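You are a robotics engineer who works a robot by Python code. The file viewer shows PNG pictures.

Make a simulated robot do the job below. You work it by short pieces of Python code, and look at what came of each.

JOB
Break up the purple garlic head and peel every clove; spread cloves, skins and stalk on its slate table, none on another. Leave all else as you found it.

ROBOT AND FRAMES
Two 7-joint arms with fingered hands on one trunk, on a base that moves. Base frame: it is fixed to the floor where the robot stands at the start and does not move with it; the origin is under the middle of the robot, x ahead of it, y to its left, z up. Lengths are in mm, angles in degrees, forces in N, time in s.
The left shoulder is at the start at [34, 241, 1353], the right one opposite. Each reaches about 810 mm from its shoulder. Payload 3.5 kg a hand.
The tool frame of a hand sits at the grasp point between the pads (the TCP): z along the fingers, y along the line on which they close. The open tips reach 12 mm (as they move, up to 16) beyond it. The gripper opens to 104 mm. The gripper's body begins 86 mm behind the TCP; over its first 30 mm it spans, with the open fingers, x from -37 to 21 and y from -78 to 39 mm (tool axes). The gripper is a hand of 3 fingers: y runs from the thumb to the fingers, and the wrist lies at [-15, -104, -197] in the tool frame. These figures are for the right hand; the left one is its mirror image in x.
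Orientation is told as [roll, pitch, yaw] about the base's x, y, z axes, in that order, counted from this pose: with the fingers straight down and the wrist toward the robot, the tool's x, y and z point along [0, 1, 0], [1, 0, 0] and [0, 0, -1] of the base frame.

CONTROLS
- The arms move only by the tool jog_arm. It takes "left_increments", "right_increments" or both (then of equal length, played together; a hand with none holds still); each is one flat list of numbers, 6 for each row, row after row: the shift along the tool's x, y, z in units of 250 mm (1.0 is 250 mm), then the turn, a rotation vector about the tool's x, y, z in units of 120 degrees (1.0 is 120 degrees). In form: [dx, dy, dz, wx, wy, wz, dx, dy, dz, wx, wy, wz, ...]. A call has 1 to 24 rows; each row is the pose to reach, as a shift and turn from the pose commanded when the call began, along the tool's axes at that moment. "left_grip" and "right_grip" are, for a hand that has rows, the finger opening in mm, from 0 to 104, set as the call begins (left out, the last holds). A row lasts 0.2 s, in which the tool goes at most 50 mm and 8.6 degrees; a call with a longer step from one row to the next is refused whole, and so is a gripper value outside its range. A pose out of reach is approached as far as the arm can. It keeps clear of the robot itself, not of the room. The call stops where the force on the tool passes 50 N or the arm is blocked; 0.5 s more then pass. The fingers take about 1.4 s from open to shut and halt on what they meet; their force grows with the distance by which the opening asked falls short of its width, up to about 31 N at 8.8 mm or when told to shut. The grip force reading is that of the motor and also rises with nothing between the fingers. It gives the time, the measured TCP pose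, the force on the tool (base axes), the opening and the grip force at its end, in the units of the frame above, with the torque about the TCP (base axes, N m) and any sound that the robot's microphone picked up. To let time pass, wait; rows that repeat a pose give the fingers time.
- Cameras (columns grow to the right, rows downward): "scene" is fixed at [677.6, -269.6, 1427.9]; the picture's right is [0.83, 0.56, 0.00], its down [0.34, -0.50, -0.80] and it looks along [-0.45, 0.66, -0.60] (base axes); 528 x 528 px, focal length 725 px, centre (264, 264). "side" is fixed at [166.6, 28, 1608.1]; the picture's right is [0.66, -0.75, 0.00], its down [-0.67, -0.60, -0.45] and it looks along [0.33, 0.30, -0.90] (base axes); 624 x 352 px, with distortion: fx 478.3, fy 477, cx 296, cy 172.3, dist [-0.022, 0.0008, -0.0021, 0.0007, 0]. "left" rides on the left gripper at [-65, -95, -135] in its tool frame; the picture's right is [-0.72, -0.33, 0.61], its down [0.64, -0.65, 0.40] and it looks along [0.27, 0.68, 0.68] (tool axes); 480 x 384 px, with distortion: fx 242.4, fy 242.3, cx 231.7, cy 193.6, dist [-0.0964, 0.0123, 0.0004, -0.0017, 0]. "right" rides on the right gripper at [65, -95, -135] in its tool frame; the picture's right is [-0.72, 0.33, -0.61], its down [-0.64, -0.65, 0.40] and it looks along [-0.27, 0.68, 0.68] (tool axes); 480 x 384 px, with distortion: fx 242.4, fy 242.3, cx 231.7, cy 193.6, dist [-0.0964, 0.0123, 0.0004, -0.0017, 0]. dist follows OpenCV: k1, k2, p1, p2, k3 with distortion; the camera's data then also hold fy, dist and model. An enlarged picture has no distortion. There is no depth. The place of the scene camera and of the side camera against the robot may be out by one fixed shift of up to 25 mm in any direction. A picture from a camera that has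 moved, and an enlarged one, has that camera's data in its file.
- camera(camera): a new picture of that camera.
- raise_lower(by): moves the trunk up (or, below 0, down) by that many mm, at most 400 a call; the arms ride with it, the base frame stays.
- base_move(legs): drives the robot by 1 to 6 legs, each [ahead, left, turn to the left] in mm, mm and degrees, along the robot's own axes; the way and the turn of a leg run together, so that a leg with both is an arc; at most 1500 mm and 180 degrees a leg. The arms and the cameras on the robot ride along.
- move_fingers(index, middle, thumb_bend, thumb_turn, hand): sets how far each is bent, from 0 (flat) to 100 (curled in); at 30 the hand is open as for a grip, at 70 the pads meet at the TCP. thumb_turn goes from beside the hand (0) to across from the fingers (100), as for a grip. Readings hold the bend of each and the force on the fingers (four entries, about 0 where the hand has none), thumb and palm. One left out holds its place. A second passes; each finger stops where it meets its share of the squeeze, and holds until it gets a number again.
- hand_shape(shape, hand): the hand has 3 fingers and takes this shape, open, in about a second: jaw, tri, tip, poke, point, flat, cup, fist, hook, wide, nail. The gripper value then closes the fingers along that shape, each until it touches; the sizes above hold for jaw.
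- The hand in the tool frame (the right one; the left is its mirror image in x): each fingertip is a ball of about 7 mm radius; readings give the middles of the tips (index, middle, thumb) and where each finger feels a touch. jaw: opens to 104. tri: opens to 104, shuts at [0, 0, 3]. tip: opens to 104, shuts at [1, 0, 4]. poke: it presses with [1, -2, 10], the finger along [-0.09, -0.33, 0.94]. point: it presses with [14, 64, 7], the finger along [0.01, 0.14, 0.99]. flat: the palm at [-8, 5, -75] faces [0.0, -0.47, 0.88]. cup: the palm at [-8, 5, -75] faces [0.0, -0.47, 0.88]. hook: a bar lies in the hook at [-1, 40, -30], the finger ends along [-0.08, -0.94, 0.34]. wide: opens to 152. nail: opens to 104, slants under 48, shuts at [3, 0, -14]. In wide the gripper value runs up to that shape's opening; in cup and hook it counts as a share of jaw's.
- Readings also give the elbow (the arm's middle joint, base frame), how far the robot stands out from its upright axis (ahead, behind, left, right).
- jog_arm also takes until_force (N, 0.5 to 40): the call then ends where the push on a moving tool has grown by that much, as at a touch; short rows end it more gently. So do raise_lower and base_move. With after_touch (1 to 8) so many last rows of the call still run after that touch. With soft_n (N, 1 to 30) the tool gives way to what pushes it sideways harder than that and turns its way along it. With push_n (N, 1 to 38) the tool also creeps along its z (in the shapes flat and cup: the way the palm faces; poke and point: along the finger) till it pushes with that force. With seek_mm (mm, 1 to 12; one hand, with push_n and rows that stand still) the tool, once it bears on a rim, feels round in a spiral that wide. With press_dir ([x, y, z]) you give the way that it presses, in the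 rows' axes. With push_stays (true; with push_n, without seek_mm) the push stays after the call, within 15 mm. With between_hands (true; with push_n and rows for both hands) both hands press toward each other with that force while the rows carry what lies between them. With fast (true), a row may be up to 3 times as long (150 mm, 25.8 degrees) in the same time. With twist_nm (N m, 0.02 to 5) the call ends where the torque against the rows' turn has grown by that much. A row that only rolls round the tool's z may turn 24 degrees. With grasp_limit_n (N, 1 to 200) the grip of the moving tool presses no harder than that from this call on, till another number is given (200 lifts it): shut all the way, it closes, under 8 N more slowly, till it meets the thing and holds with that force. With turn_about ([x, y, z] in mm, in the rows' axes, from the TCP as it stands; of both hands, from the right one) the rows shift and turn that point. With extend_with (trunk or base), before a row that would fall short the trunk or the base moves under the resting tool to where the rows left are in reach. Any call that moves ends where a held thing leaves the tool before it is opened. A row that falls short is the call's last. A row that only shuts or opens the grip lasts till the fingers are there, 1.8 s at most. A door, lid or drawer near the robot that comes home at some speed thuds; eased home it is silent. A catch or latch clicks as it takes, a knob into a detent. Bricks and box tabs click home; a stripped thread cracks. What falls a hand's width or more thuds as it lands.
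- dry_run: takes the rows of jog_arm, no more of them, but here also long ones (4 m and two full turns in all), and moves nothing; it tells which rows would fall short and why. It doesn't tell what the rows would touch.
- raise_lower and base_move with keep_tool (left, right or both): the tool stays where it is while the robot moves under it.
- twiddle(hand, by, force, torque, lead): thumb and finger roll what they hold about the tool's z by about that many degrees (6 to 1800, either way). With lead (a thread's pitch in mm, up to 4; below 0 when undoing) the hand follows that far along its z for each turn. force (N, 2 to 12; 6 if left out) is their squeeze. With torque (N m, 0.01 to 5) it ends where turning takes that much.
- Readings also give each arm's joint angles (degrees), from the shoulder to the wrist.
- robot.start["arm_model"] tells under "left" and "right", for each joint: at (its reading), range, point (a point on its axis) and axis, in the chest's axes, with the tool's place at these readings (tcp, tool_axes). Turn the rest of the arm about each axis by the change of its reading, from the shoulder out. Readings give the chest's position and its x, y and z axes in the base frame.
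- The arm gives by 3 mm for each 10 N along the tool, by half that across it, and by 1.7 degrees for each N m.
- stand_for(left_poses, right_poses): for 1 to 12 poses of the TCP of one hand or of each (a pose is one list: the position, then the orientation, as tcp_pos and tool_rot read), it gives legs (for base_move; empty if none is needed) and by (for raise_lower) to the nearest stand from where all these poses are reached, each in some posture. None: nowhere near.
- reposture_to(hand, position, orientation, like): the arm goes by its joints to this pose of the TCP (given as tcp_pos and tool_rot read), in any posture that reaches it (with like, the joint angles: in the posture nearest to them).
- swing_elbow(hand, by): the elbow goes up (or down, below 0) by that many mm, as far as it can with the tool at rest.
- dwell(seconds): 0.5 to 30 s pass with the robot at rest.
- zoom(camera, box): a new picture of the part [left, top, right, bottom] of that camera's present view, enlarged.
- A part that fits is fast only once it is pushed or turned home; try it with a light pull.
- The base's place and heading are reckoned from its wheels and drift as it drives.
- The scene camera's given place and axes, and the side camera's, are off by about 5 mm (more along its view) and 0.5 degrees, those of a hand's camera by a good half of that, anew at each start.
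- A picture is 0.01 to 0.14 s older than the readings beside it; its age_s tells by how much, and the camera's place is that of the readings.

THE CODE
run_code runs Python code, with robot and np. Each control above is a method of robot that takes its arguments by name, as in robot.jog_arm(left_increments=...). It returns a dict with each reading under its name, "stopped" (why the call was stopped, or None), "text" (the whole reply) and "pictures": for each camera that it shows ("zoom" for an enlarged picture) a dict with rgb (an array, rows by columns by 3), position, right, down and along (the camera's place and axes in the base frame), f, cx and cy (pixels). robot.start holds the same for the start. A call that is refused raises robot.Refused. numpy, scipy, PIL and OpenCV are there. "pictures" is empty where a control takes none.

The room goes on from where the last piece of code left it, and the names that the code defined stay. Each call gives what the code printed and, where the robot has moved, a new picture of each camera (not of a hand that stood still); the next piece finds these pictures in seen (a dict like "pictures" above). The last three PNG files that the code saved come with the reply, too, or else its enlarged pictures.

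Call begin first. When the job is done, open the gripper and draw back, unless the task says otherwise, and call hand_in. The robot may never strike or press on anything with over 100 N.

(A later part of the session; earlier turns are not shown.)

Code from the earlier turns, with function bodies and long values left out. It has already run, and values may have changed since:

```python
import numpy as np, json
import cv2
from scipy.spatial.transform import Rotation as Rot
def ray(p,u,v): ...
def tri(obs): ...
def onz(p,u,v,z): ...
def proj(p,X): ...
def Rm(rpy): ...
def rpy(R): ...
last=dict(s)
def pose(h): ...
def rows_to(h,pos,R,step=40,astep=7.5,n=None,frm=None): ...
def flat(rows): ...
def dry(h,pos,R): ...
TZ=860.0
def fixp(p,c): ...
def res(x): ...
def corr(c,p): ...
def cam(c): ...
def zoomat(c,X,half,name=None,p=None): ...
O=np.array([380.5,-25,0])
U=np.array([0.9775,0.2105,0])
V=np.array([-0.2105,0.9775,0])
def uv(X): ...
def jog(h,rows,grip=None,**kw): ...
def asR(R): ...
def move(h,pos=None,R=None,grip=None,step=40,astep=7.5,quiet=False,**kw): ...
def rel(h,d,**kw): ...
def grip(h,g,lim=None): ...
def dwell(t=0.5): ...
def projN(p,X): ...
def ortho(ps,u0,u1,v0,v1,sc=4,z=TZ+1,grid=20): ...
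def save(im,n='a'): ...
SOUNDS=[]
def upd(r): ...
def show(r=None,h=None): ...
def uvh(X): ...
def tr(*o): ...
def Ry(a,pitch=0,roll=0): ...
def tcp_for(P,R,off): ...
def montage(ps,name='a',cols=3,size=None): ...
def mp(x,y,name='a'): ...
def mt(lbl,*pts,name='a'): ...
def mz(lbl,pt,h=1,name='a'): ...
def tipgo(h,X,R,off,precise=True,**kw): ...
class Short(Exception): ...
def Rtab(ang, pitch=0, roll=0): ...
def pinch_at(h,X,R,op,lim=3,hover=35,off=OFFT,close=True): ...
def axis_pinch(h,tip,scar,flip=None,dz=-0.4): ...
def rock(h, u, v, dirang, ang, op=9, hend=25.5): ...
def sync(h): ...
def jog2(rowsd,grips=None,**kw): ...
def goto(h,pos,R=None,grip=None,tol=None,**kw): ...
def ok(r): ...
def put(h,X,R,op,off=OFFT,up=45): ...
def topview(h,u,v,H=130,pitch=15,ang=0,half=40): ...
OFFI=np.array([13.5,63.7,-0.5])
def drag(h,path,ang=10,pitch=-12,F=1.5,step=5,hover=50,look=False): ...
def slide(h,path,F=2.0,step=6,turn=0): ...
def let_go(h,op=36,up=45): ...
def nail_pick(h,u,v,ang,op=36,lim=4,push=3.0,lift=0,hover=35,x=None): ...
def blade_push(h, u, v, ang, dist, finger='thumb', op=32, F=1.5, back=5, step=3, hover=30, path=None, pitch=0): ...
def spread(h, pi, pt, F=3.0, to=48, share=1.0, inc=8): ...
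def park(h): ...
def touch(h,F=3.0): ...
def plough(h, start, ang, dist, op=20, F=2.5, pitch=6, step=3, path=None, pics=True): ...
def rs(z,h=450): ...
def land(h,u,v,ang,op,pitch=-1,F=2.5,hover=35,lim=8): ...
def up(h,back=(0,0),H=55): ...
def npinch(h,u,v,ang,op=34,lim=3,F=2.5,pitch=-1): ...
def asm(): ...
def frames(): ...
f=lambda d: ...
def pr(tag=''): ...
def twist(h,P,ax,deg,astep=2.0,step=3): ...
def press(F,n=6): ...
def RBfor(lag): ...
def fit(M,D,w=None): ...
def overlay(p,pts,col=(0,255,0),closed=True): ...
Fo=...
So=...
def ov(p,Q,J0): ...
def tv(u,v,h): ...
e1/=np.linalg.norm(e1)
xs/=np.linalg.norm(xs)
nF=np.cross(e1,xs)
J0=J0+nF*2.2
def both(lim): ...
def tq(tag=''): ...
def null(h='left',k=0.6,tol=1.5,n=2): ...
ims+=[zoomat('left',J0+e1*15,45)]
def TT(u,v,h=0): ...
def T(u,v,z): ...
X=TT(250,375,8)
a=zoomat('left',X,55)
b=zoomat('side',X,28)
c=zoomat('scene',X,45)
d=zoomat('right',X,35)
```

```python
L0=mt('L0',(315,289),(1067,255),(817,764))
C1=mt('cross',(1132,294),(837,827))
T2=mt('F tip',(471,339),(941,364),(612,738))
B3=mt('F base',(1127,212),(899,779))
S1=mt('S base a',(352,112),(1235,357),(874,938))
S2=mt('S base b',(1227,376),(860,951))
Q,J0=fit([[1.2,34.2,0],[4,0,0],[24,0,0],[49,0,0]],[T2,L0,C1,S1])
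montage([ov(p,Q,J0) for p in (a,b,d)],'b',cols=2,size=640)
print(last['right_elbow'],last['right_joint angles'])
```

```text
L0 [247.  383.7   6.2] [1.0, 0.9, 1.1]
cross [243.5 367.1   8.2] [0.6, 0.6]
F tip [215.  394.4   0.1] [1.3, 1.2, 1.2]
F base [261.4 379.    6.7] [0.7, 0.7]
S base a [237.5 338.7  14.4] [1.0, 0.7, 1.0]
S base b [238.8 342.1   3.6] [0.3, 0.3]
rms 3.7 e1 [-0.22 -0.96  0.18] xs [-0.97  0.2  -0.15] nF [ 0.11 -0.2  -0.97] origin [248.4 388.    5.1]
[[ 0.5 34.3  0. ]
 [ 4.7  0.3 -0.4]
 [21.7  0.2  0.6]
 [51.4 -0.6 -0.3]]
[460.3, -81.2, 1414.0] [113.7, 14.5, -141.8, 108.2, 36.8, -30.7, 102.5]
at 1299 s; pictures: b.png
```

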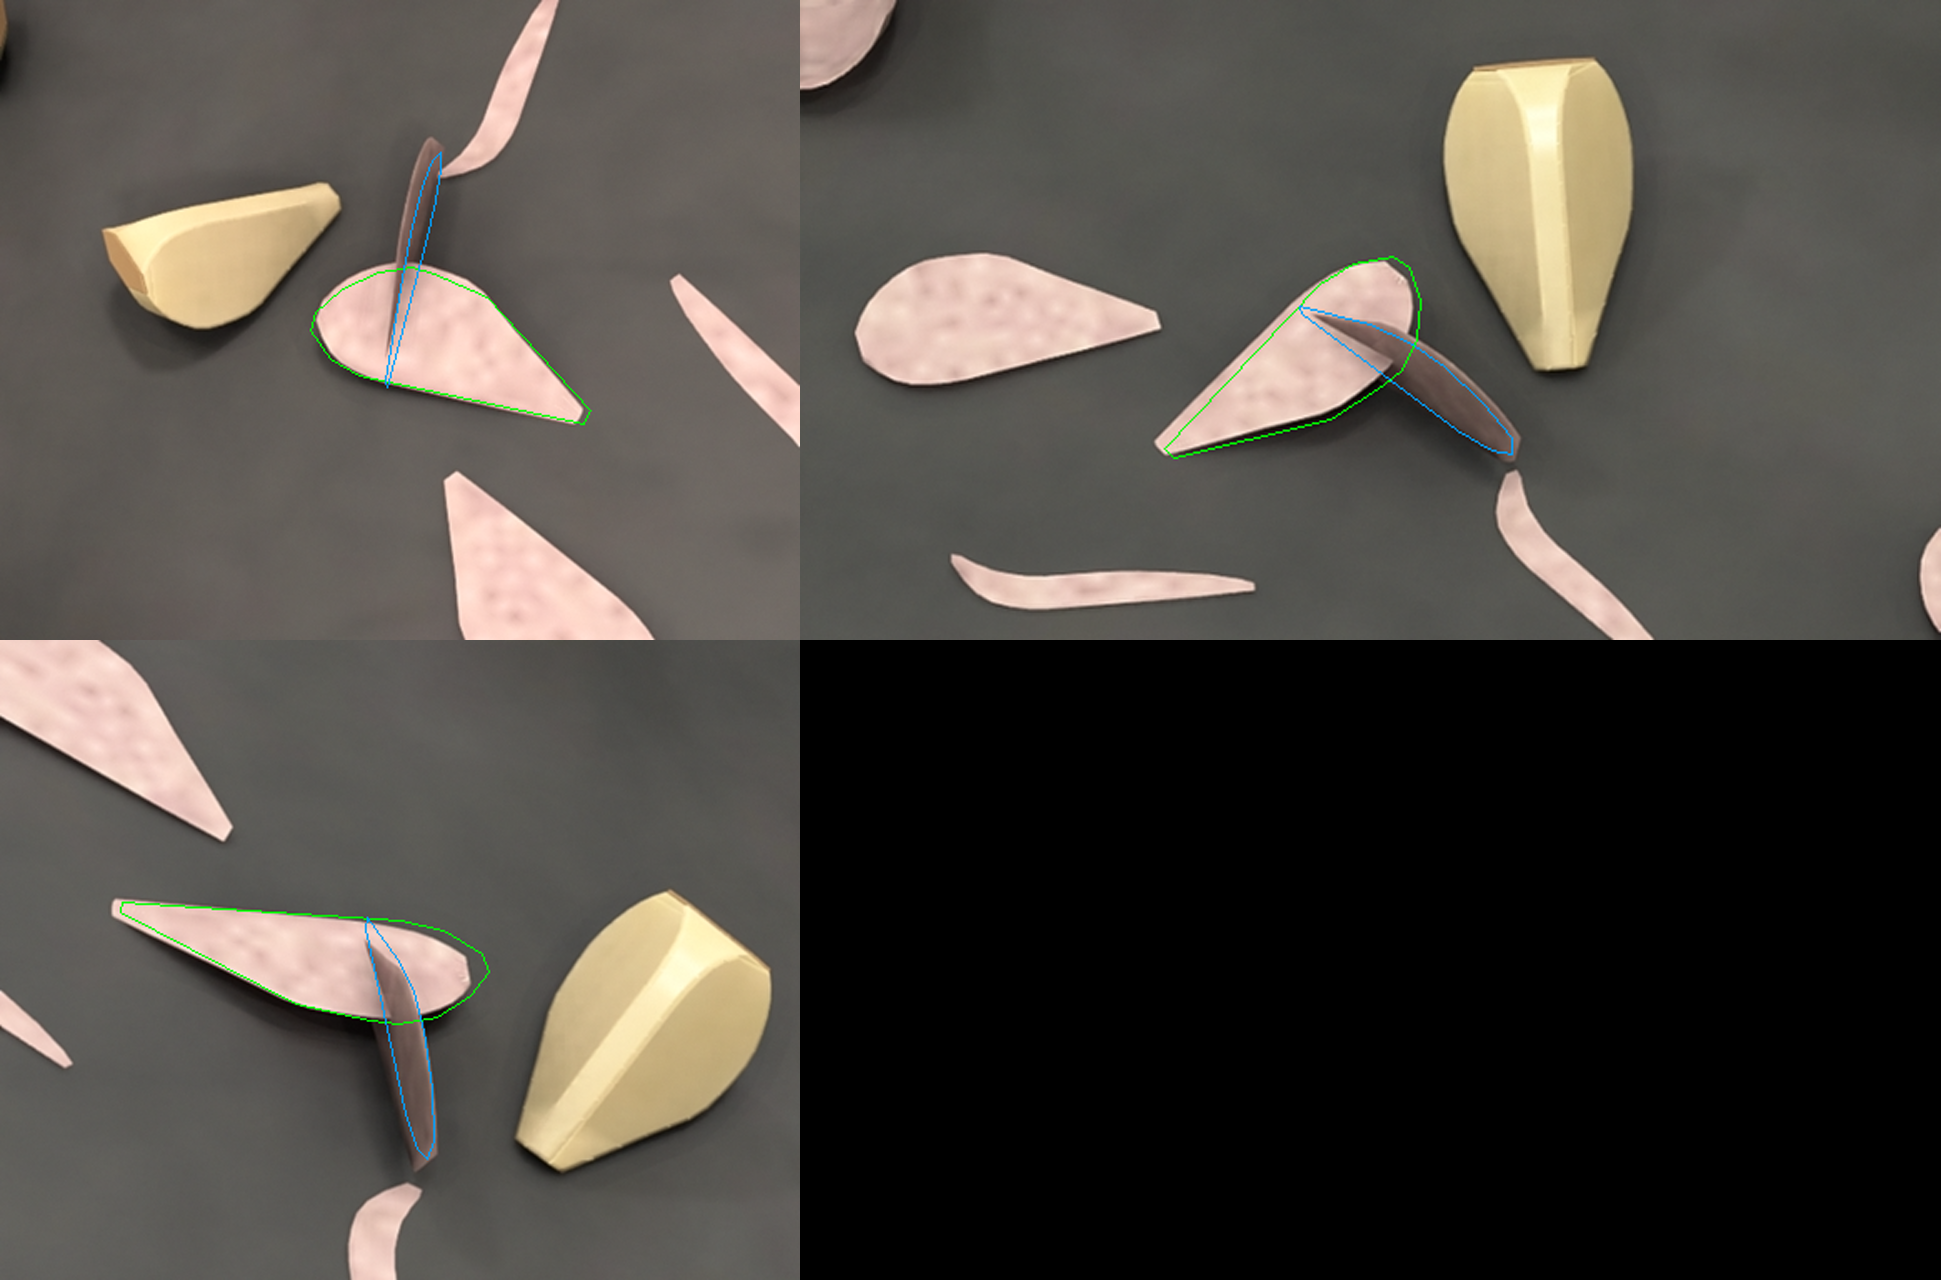

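```python
Qt=np.c_[e1,xs,nF];Jt=TT(235,300,115)+nF*2.2
def ov2(p,Q,J0,aF,aS,crop=None):
    im=p['rgb'].copy()
    for O_,col,an in ((Fo,(0,255,0),aF),(So,(0,160,255),aS)):
        Rz=Rot.from_rotvec([np.radians(an),0,0]).as_matrix()
        q=np.array([proj(p,J0+Q@Rz@x) for x in O_]);cv2.polylines(im,[np.round(q).astype(np.int32)],True,col,1)
    return im
print(ims[0]['rgb'].shape)
montage([ims[0]['rgb'],ims[1]['rgb'],ov2(ims[1],Qt,Jt,0,0),ov2(ims[1],Qt,Jt,0,30)],'b',cols=2,size=540)
```

```text
(350, 624, 3)
at 1299 s; pictures: b.png
```

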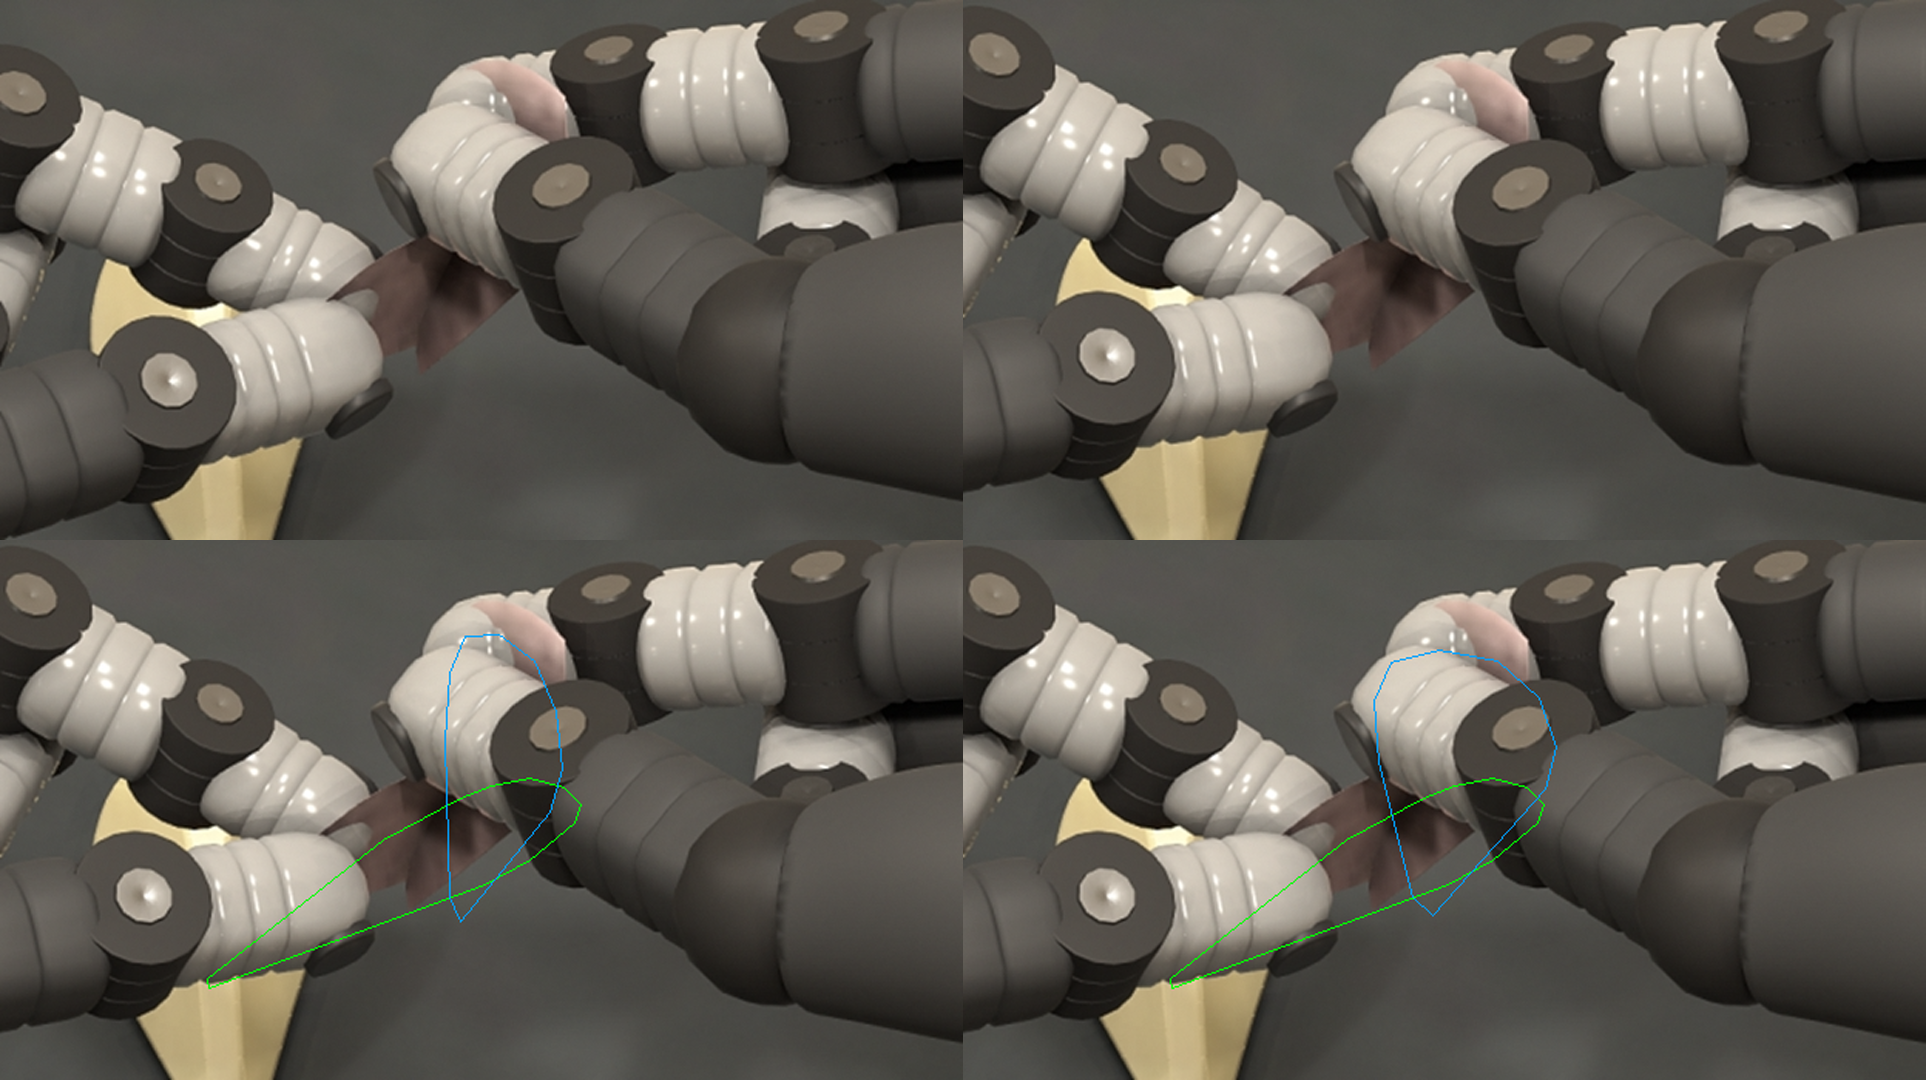

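```python
park('left')
r=robot.swing_elbow(hand='right',by=-250);upd(r);sync('right');print(last['right_elbow'],last['right_joint angles'],r['stopped'])
p1=topview('right',97,198,ang=35,pitch=0,half=42)
p2=topview('right',208,226,ang=35,pitch=0,half=42)
print(last['right_elbow'])
montage([ortho(p1,55,135,160,240,sc=11,grid=10),ortho(p2,170,250,185,265,sc=11,grid=10)],'a')
```

```text
[410.3, -164.8, 1162.5] [53.7, 29.5, -65.8, 108.2, 35.9, -72.5, 39.0] None
[433.9, -61.6, 1186.3]
at 1305 s; pictures: scene, right, left, side, a.png
```

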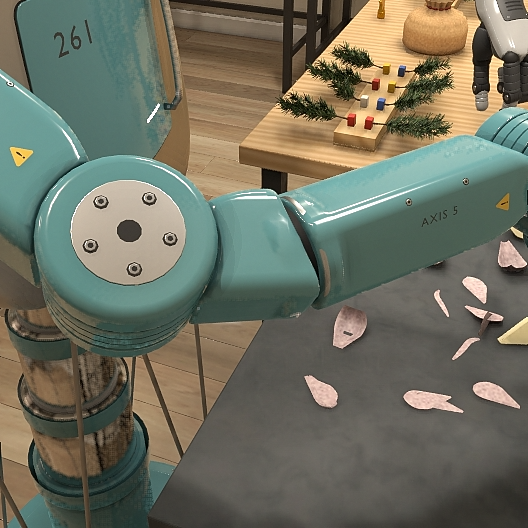

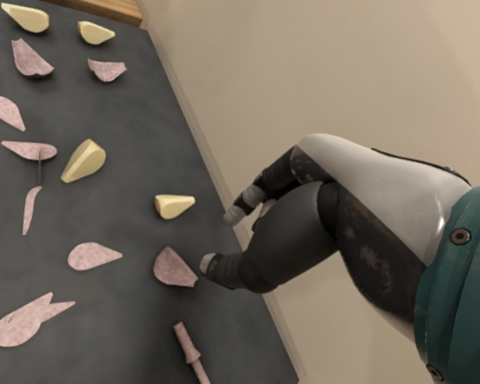

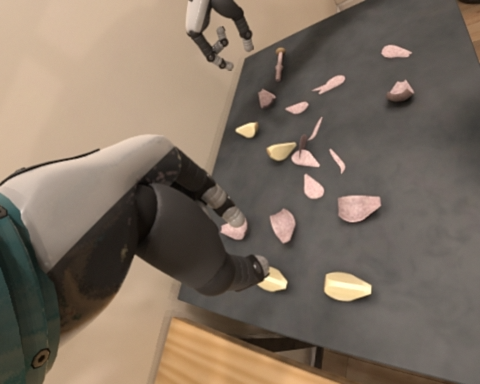

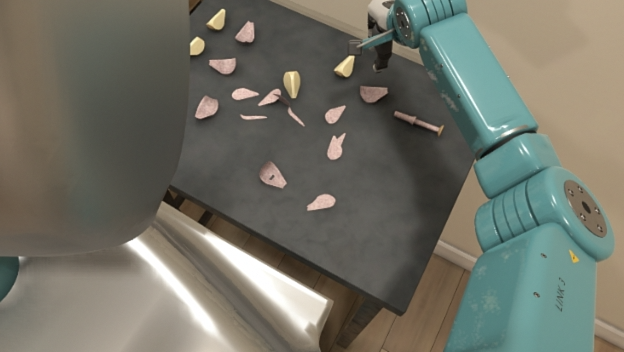

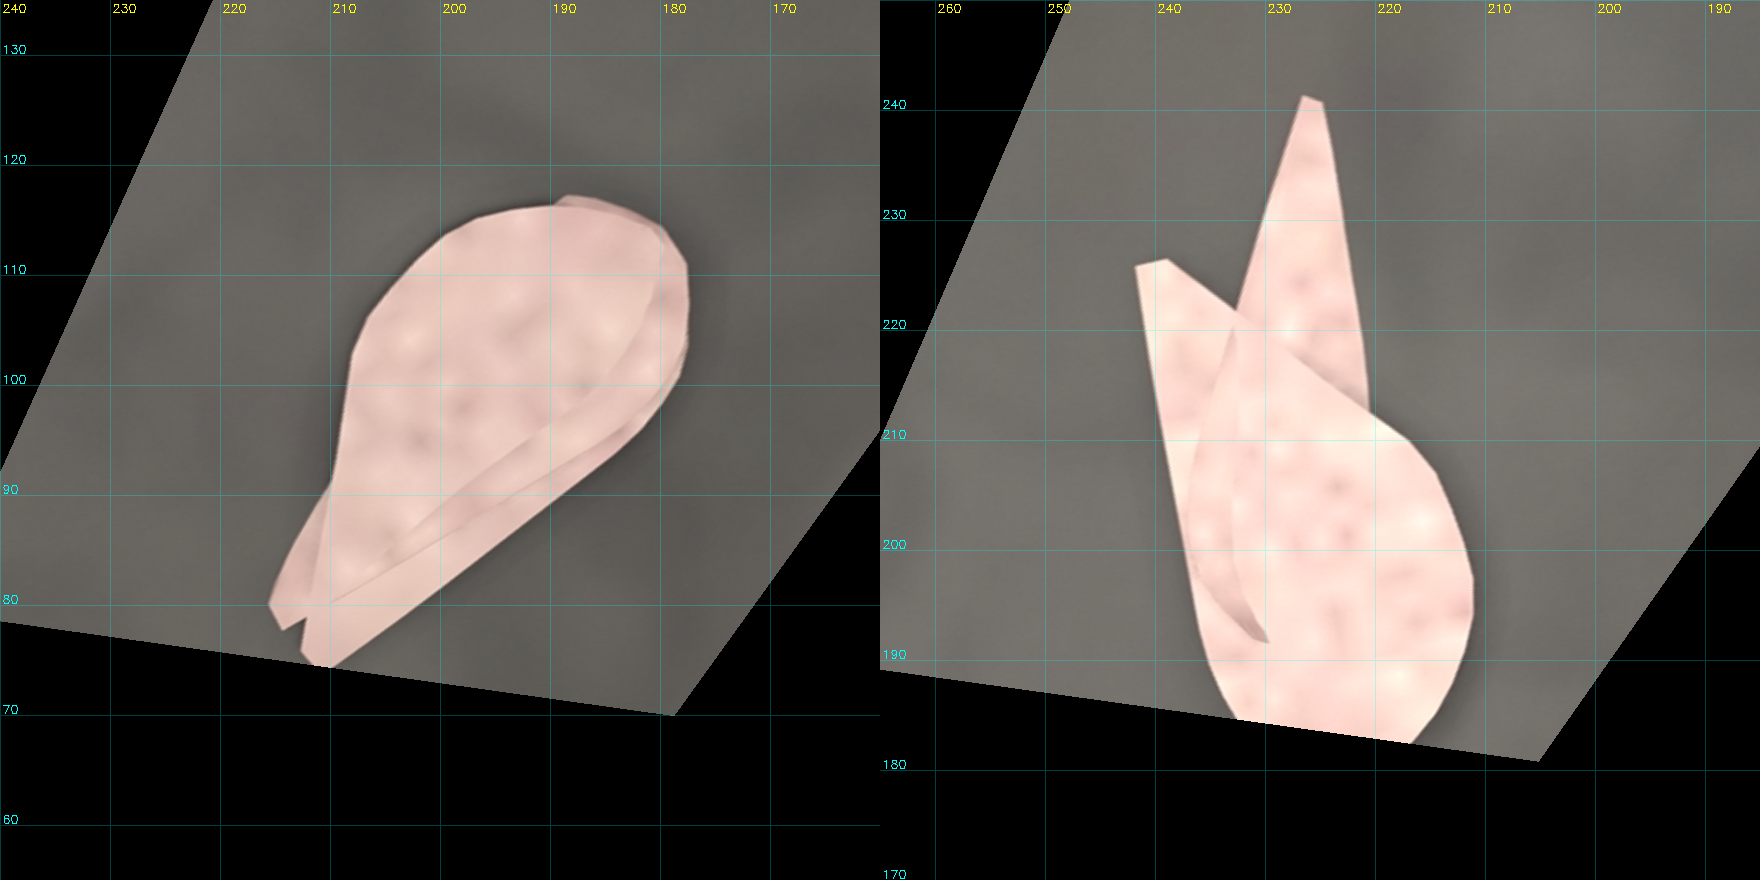

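```python
ok(move('right',TT(200,150,120),Rtab(20)))
upd(robot.hand_shape(shape='point',hand='right'));dwell(1.0);show(h='right');print(OFFI)
drag('right',[(89,203.5),(109,190)],ang=10,F=2.0,step=2.5)
ok(move('right',TT(200,170,120),Rtab(35)))
p1=topview('right',95,192,ang=35,pitch=8,half=50)
montage([ortho(p1,55,155,140,240,sc=9,grid=10)],'a')
```

```text
right uvz [201.4 150.7 119.1] rot [-0.2, 0.0, 32.2] F [0.5, 0.4, 0.4] open 96.3 gf 0.0 ff [0.1, 0.0, 0.0, 0.0, 0.0, 0.0] tips [[14.2, 63.5, 0.0], [-9.5, -6.8, -56.0], [18.3, 30.4, -27.2]]
[13.5 63.7 -0.5]
resync right [372.14 156.7  930.  ] [397.3 156.2 935. ]
touch h 7.7 end [112.7 190.4   7.3] [-0.3, 0.1, -0.3] [0.1, 0.1, 0.0, 0.0, 0.0, 0.0] None
at 1323 s; pictures: scene, right, side, a.png
```

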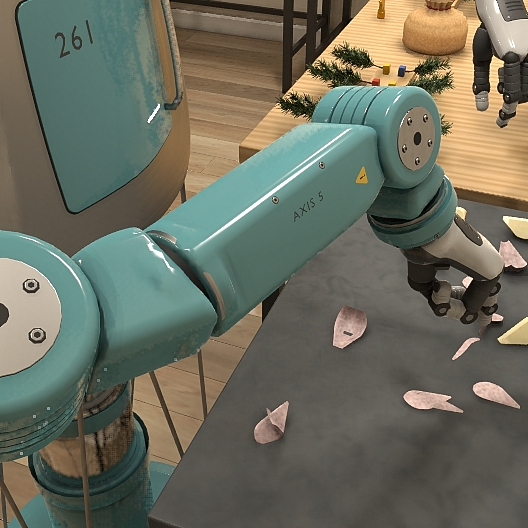

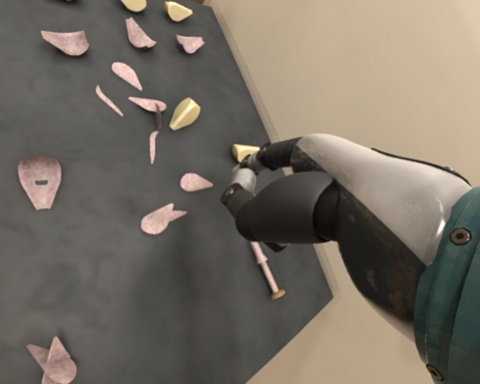

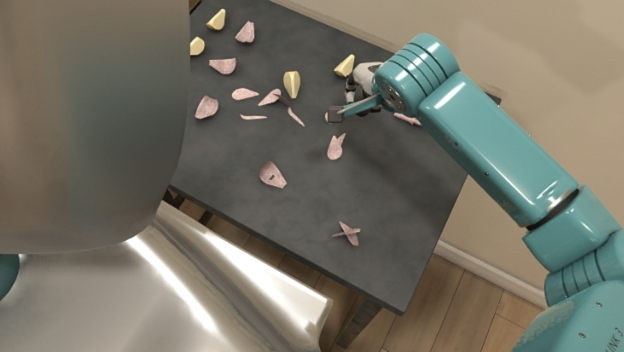

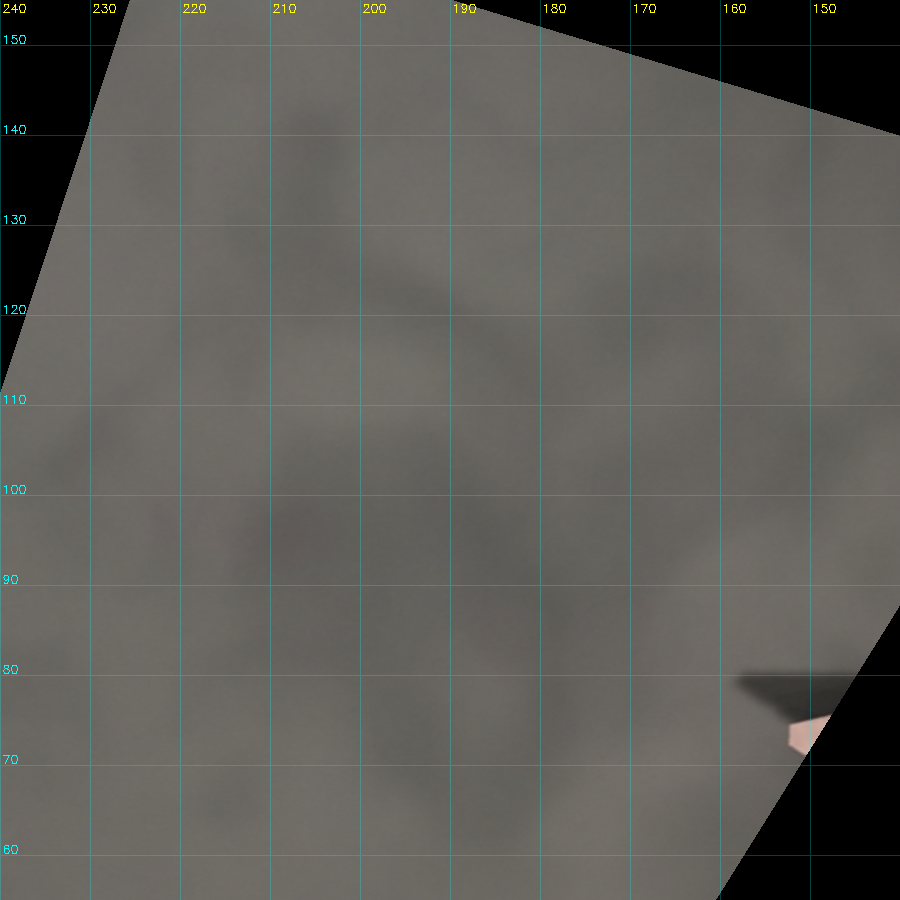

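```python
print(SOUNDS[-2:])
X=TT(62,128,8)
b=zoomat('side',X,22);c=zoomat('scene',X,35)
ok(move('right',TT(150,110,110),Rtab(45)))
a=zoomat('right',X,55)
ok(move('right',TT(130,50,110),Rtab(70)))
d=zoomat('right',X,55)
montage([a,b,c,d],'a',cols=2,size=560)
```

```text
[(531.0, 'heard: pop'), (578.7, 'heard: pop')]
at 1325 s; pictures: scene, right, side, a.png
```

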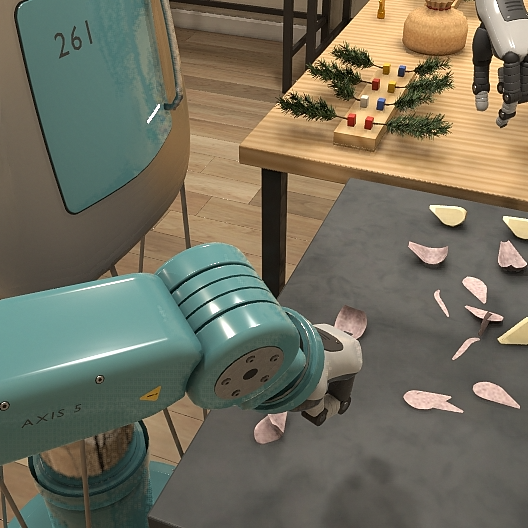

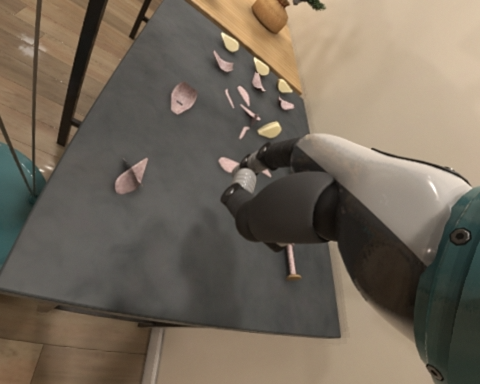

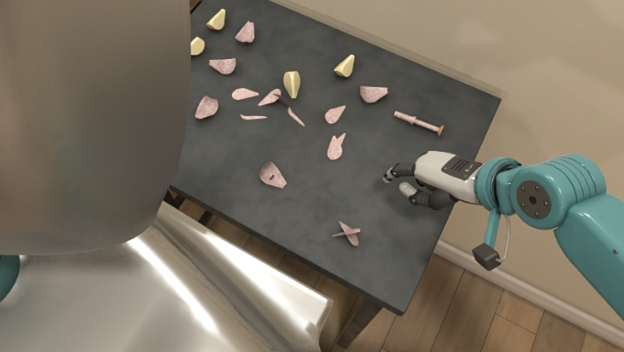

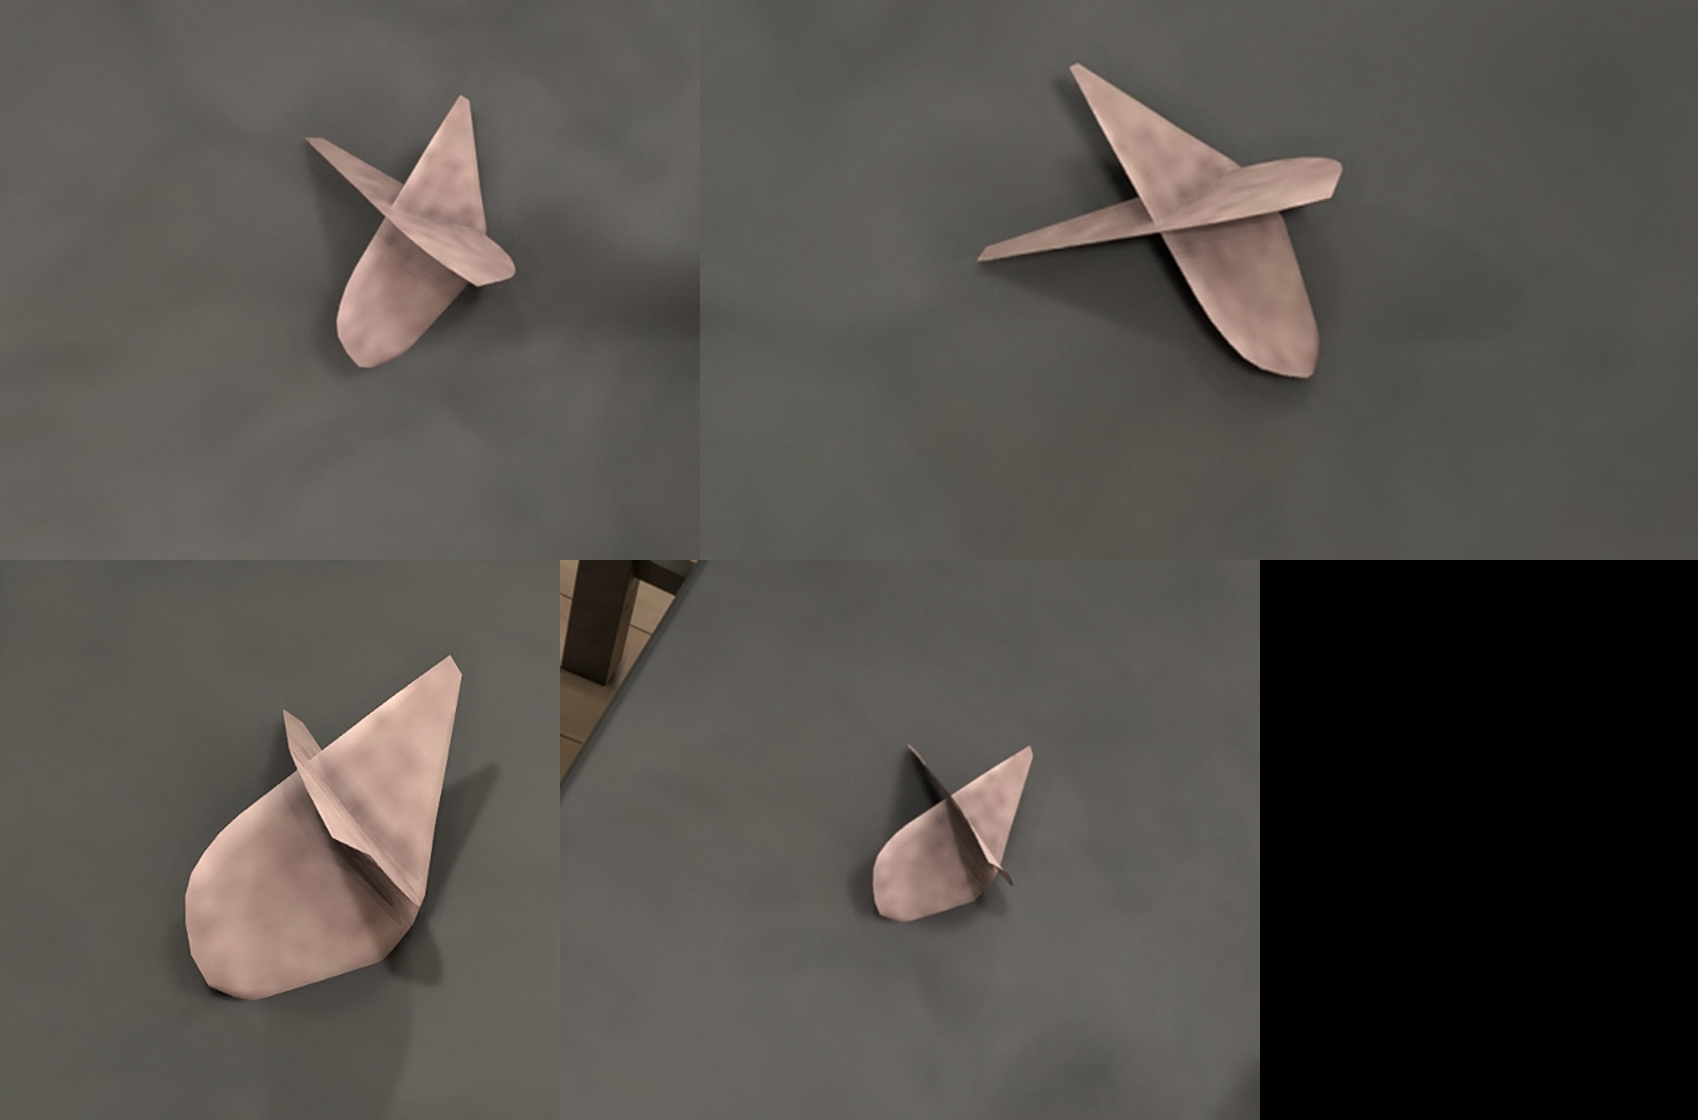

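```python
import time
LOW=np.array([(225.8,241.8),(194,236.3),(189.5,235),(185.5,233),(182,229.5),(180.7,225),(180.7,221),(182,218),(185.5,214.5),(190,212.1),(194,211.1),(197.5,211.1),(202,212.3),(207,214.5),(210,217.1),(226.4,239)])
def cen(P):
    x,y=P.T;x1,y1=np.roll(x,-1),np.roll(y,-1);c=x*y1-x1*y;A=c.sum()/2
    return np.array([((x+x1)*c).sum(),((y+y1)*c).sum()])/(6*A),A
def rot2(a): return np.array([[np.cos(a),-np.sin(a)],[np.sin(a),np.cos(a)]])
c0,A0=cen(LOW);SH=LOW-c0;print(c0,A0)
def place(s): return s[:2]+SH@rot2(s[2]).T
def near(P,q):
    a=P;b=np.roll(P,-1,0);d=b-a;t=np.clip(((q-a)*d).sum(1)/(d*d).sum(1),0,1);p=a+t[:,None]*d;ds=np.linalg.norm(p-q,axis=1);i=ds.argmin()
    ins=np.all((d[:,0]*(q[1]-a[:,1])-d[:,1]*(q[0]-a[:,0]))*np.sign(A0)>0)
    return p[i],(-ds[i] if ins else ds[i])
def gap(P,Q_):
    best=-1e9
    for A_,B_ in ((P,Q_),(Q_,P)):
        d=np.roll(A_,-1,0)-A_;n=np.c_[d[:,1],-d[:,0]]*np.sign(A0);n/=np.linalg.norm(n,axis=1)[:,None]
        best=max(best,((B_@n.T).min(0)-(A_*n).sum(1)).max())
    return best
def push2(s,path,r=4.5,mu=0.3,rho=12.,ds=0.7):
    s=np.array(s,float);q=np.array(path[0],float)
    for tgt in path[1:]:
        d=np.array(tgt)-q;n_=max(1,int(np.linalg.norm(d)/ds));d=d/n_
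        for i in range(n_):
            q=q+d;p,dist=near(place(s),q)
            if dist>=r: continue
            n=(p-q)/max(abs(dist),1e-6)*np.sign(dist);t=np.array([-n[1],n[0]]);rr=p-s[:2];rp=np.array([-rr[1],rr[0]])
            Mx=np.eye(2)+np.outer(rp,rp)/rho**2
            pen=r-dist;vp=n*pen+t*(d@t)*min(1,pen/max(d@n,1e-3));F_=np.linalg.solve(Mx,vp)
            if abs(F_@t)>mu*max(F_@n,0):
                F_=n+t*mu*np.sign(F_@t);F_=F_*pen/(n@Mx@F_)
            s[:2]+=F_;s[2]+=rp@F_/rho**2
    return s
sL=np.array([*c0,0.]);th=np.radians(-26.5);sT=np.array([*(np.array([241,225.7])+rot2(th)@(c0-[226,240.5])),th]);print(sT,gap(LOW,place(sT)))
rng=np.random.default_rng(0)
def clear(path,obs,m):
    for a_,b_ in zip(path[:-1],path[1:]):
        for t in np.linspace(0,1,max(2,int(np.linalg.norm(b_-a_)/2)+1)):
            for P in obs:
                if near(P,a_+t*(b_-a_))[1]<m: return False
    return True
def search(sT,obs,N=1500,m=6.0):
    out=[];P=place(sT)
    while len(out)<N:
        q=sT[:2]+rng.uniform(-38,38,2);dd_=near(P,q)[1]
        if not 6.5<dd_<10 or min(near(o,q)[1] for o in obs)<m+0.5: continue
        a1=rng.uniform(0,2*np.pi);a2=a1+rng.normal(0,0.6);l1=rng.uniform(4,25);l2=rng.uniform(0,35)
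        path=np.array([q,q+l1*np.array([np.cos(a1),np.sin(a1)])]);path=np.vstack([path,path[1]+l2*np.array([np.cos(a2),np.sin(a2)])])
        if near(P,path[1])[1]>dd_ or not clear(path,obs,m): continue
        s=push2(sT,path,ds=1.2);out.append((gap(obs[0],place(s))+0.3*near(obs[0],s[:2])[1],path,s))
    out.sort(key=lambda x:-x[0]);return out
t0=time.time();res=search(sT,[LOW],N=1200);print(time.time()-t0)
for g,p,s in res[:6]: print(round(g,1),round(gap(LOW,place(s)),1),p.round(0).tolist(),s[:2].round(0),np.degrees(s[2]).round(0))
```

```text
[201.23 226.54] 852.859999999997
[212.6  224.26  -0.46] -22.128515446374898
11.13144063949585
-14.8 -14.6 [[206.0, 202.0], [221.0, 218.0], [225.0, 226.0]] [213. 239.] -8.0
-15.2 -14.9 [[209.0, 203.0], [221.0, 221.0], [229.0, 228.0]] [215. 239.] -6.0
-15.9 -15.5 [[213.0, 202.0], [222.0, 221.0], [236.0, 242.0]] [210. 238.] -3.0
-16.6 -15.9 [[207.0, 202.0], [222.0, 218.0], [224.0, 226.0]] [211. 237.] -8.0
-18.1 -17.1 [[204.0, 202.0], [213.0, 209.0], [222.0, 221.0]] [214. 236.] -11.0
-19.0 -19.4 [[235.0, 236.0], [218.0, 218.0], [197.0, 190.0]] [189. 211.] -121.0
at 1325 s; pictures: none, as the robot has not moved
```

```python
t0=time.time()
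def diverse(res,k):
    out=[]
    for r_ in res:
        s=r_[2]
        if all(np.linalg.norm(s[:2]-o[2][:2])+12*abs(s[2]-o[2][2])>8 for o in out): out.append(r_)
        if len(out)>=k: break
    return out
beam=[(g,[p],s) for g,p,s in diverse(res,7)]
for depth in range(2):
    nxt=[]
    for g,ps_,s in beam:
        for g2,p2,s2 in search(s,[LOW],N=300)[:25]: nxt.append((g2,ps_+[p2],s2))
    nxt.sort(key=lambda x:-x[0]);beam=diverse(nxt,7)
    print('depth',depth+2,round(time.time()-t0))
    for g,ps_,s in beam[:4]: print(round(gap(LOW,place(s)),1),[p.round(0).astype(int).tolist() for p in ps_],s[:2].round(0),np.degrees(s[2]).round(0))
def draw(s0,ps_,obs,u0=160,u1=280,v0=170,v1=290,sc=4):
    ims_=[];s=s0
    px=lambda P:np.round(np.c_[(v1-P[:,1])*sc,(u1-P[:,0])*sc]).astype(np.int32)
    for p in ps_:
        im=np.zeros(((u1-u0)*sc,(v1-v0)*sc,3),np.uint8)
        for o in obs: cv2.polylines(im,[px(o)],True,(200,200,200),1)
        cv2.polylines(im,[px(place(s))],True,(0,160,255),1);s=push2(s,p);cv2.polylines(im,[px(place(s))],True,(0,255,0),2)
        cv2.polylines(im,[px(p)],False,(255,0,0),1);cv2.circle(im,tuple(int(x) for x in px(p)[0]),int(4.5*sc),(255,0,0),1);ims_.append(im)
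    return ims_
montage(draw(sT,beam[0][1],[LOW])+draw(sT,beam[1][1],[LOW]),'b',cols=3)
```

```text
depth 2 25
3.1 [[[235, 236], [218, 218], [197, 190]], [[203, 199], [181, 209], [169, 225]]] [167. 240.] -175.0
-3.6 [[[235, 236], [218, 218], [197, 190]], [[206, 202], [187, 203], [167, 212]]] [165. 227.] -176.0
-7.0 [[[235, 236], [218, 218], [197, 190]], [[209, 206], [198, 203], [173, 206]]] [168. 221.] -163.0
-10.4 [[[235, 236], [218, 218], [197, 190]], [[170, 219], [185, 202], [207, 200]]] [218. 213.] -85.0
depth 3 42
36.8 [[[235, 236], [218, 218], [197, 190]], [[209, 206], [198, 203], [173, 206]], [[182, 246], [170, 226], [152, 196]]] [144. 174.] -160.0
35.6 [[[235, 236], [218, 218], [197, 190]], [[209, 206], [198, 203], [173, 206]], [[177, 205], [173, 229], [142, 240]]] [137. 255.] -169.0
34.6 [[[235, 236], [218, 218], [197, 190]], [[206, 202], [187, 203], [167, 212]], [[186, 246], [171, 229], [155, 200]]] [133. 204.] -238.0
31.5 [[[235, 236], [218, 218], [197, 190]], [[203, 199], [181, 209], [169, 225]], [[196, 246], [172, 242], [154, 230]]] [129. 231.] -192.0
at 1325 s; pictures: b.png
```

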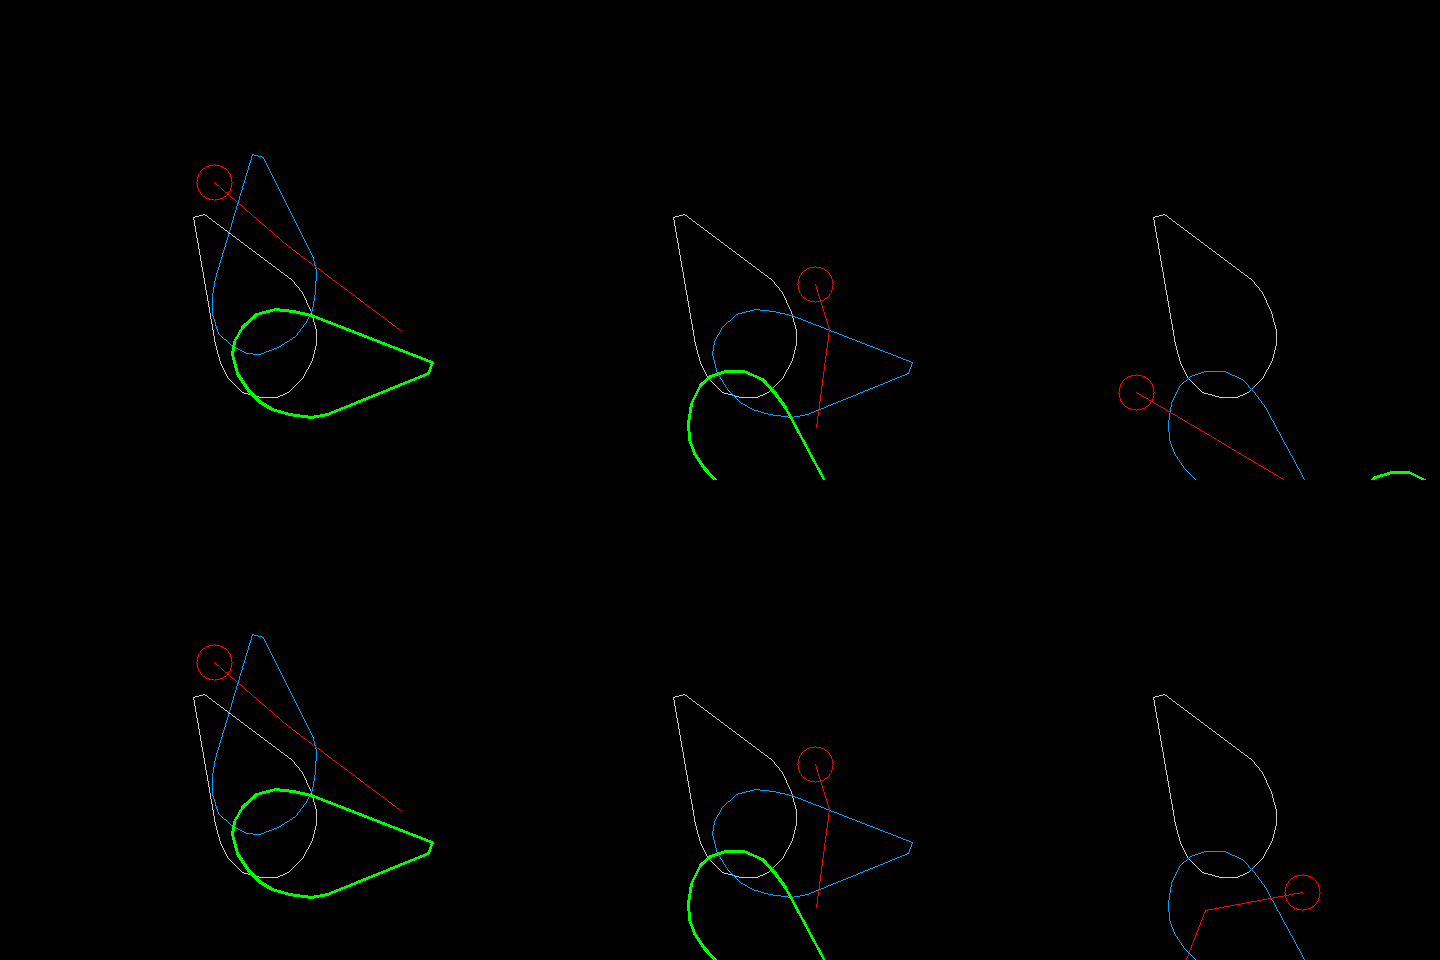

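```python
upd(robot.hand_shape(shape='nail',hand='right'))
ok(move('right',TT(180,110,70),Rtab(55),grip=30))
for op,pitch in ((30,0),(30,4),(30,8),(42,5)):
    R=Rtab(55,pitch);off=np.array([2.5,op/2+2.5,-7.])
    ok(move('right',tcp_for(TT(190,120,14),R,off),R,grip=op,step=15))
    move('right',tcp_for(TT(190,120,-6),R,off),R,step=1.5,until_force=2,quiet=True)
    jog('right',[np.zeros(6)]*4,push_n=1.5,press_dir=[float(x) for x in R.T@[0,0,-1.]])
    print(op,pitch,'touch',last.get('right_touch'),'tips',last['right_fingertips'],'ff',last['right_finger forces'])
    if (op,pitch)==(30,4): a=zoomat('scene',TT(185,112,8),40);b=zoomat('right',TT(185,112,8),50)
    rel('right',[0,0,10],step=5,quiet=True)
rel('right',[0,0,50])
montage([a,b],'a',size=600)
```

```text
30 0 touch [[5.2, 18.6, -6.1], None, None] tips [[1.9, 21.5, -13.7], [-8.4, -3.7, -46.7], [1.5, -23.4, -14.4]] ff [1.8, 0.1, 0.0, 0.0, 0.0, 0.1]
30 4 touch [[4.6, 18.6, -5.7], None, None] tips [[1.5, 22.1, -13.5], [-8.4, -3.7, -46.7], [1.5, -23.4, -14.4]] ff [1.6, 0.0, 0.0, 0.0, 0.1, 0.0]
30 8 touch [[5.3, 26.0, -6.9], None, None] tips [[1.8, 22.5, -14.2], [-8.4, -3.7, -46.7], [1.5, -23.4, -14.4]] ff [1.6, 0.1, 0.1, 0.0, 0.0, 0.0]
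42 5 touch [[5.6, 24.6, -5.6], None, None] tips [[0.6, 28.1, -14.6], [-8.4, -3.7, -46.7], [2.0, -29.5, -15.1]] ff [1.4, 0.0, 0.0, 0.0, 0.0, 0.1]
at 1351 s; pictures: scene, right, side, a.png
```

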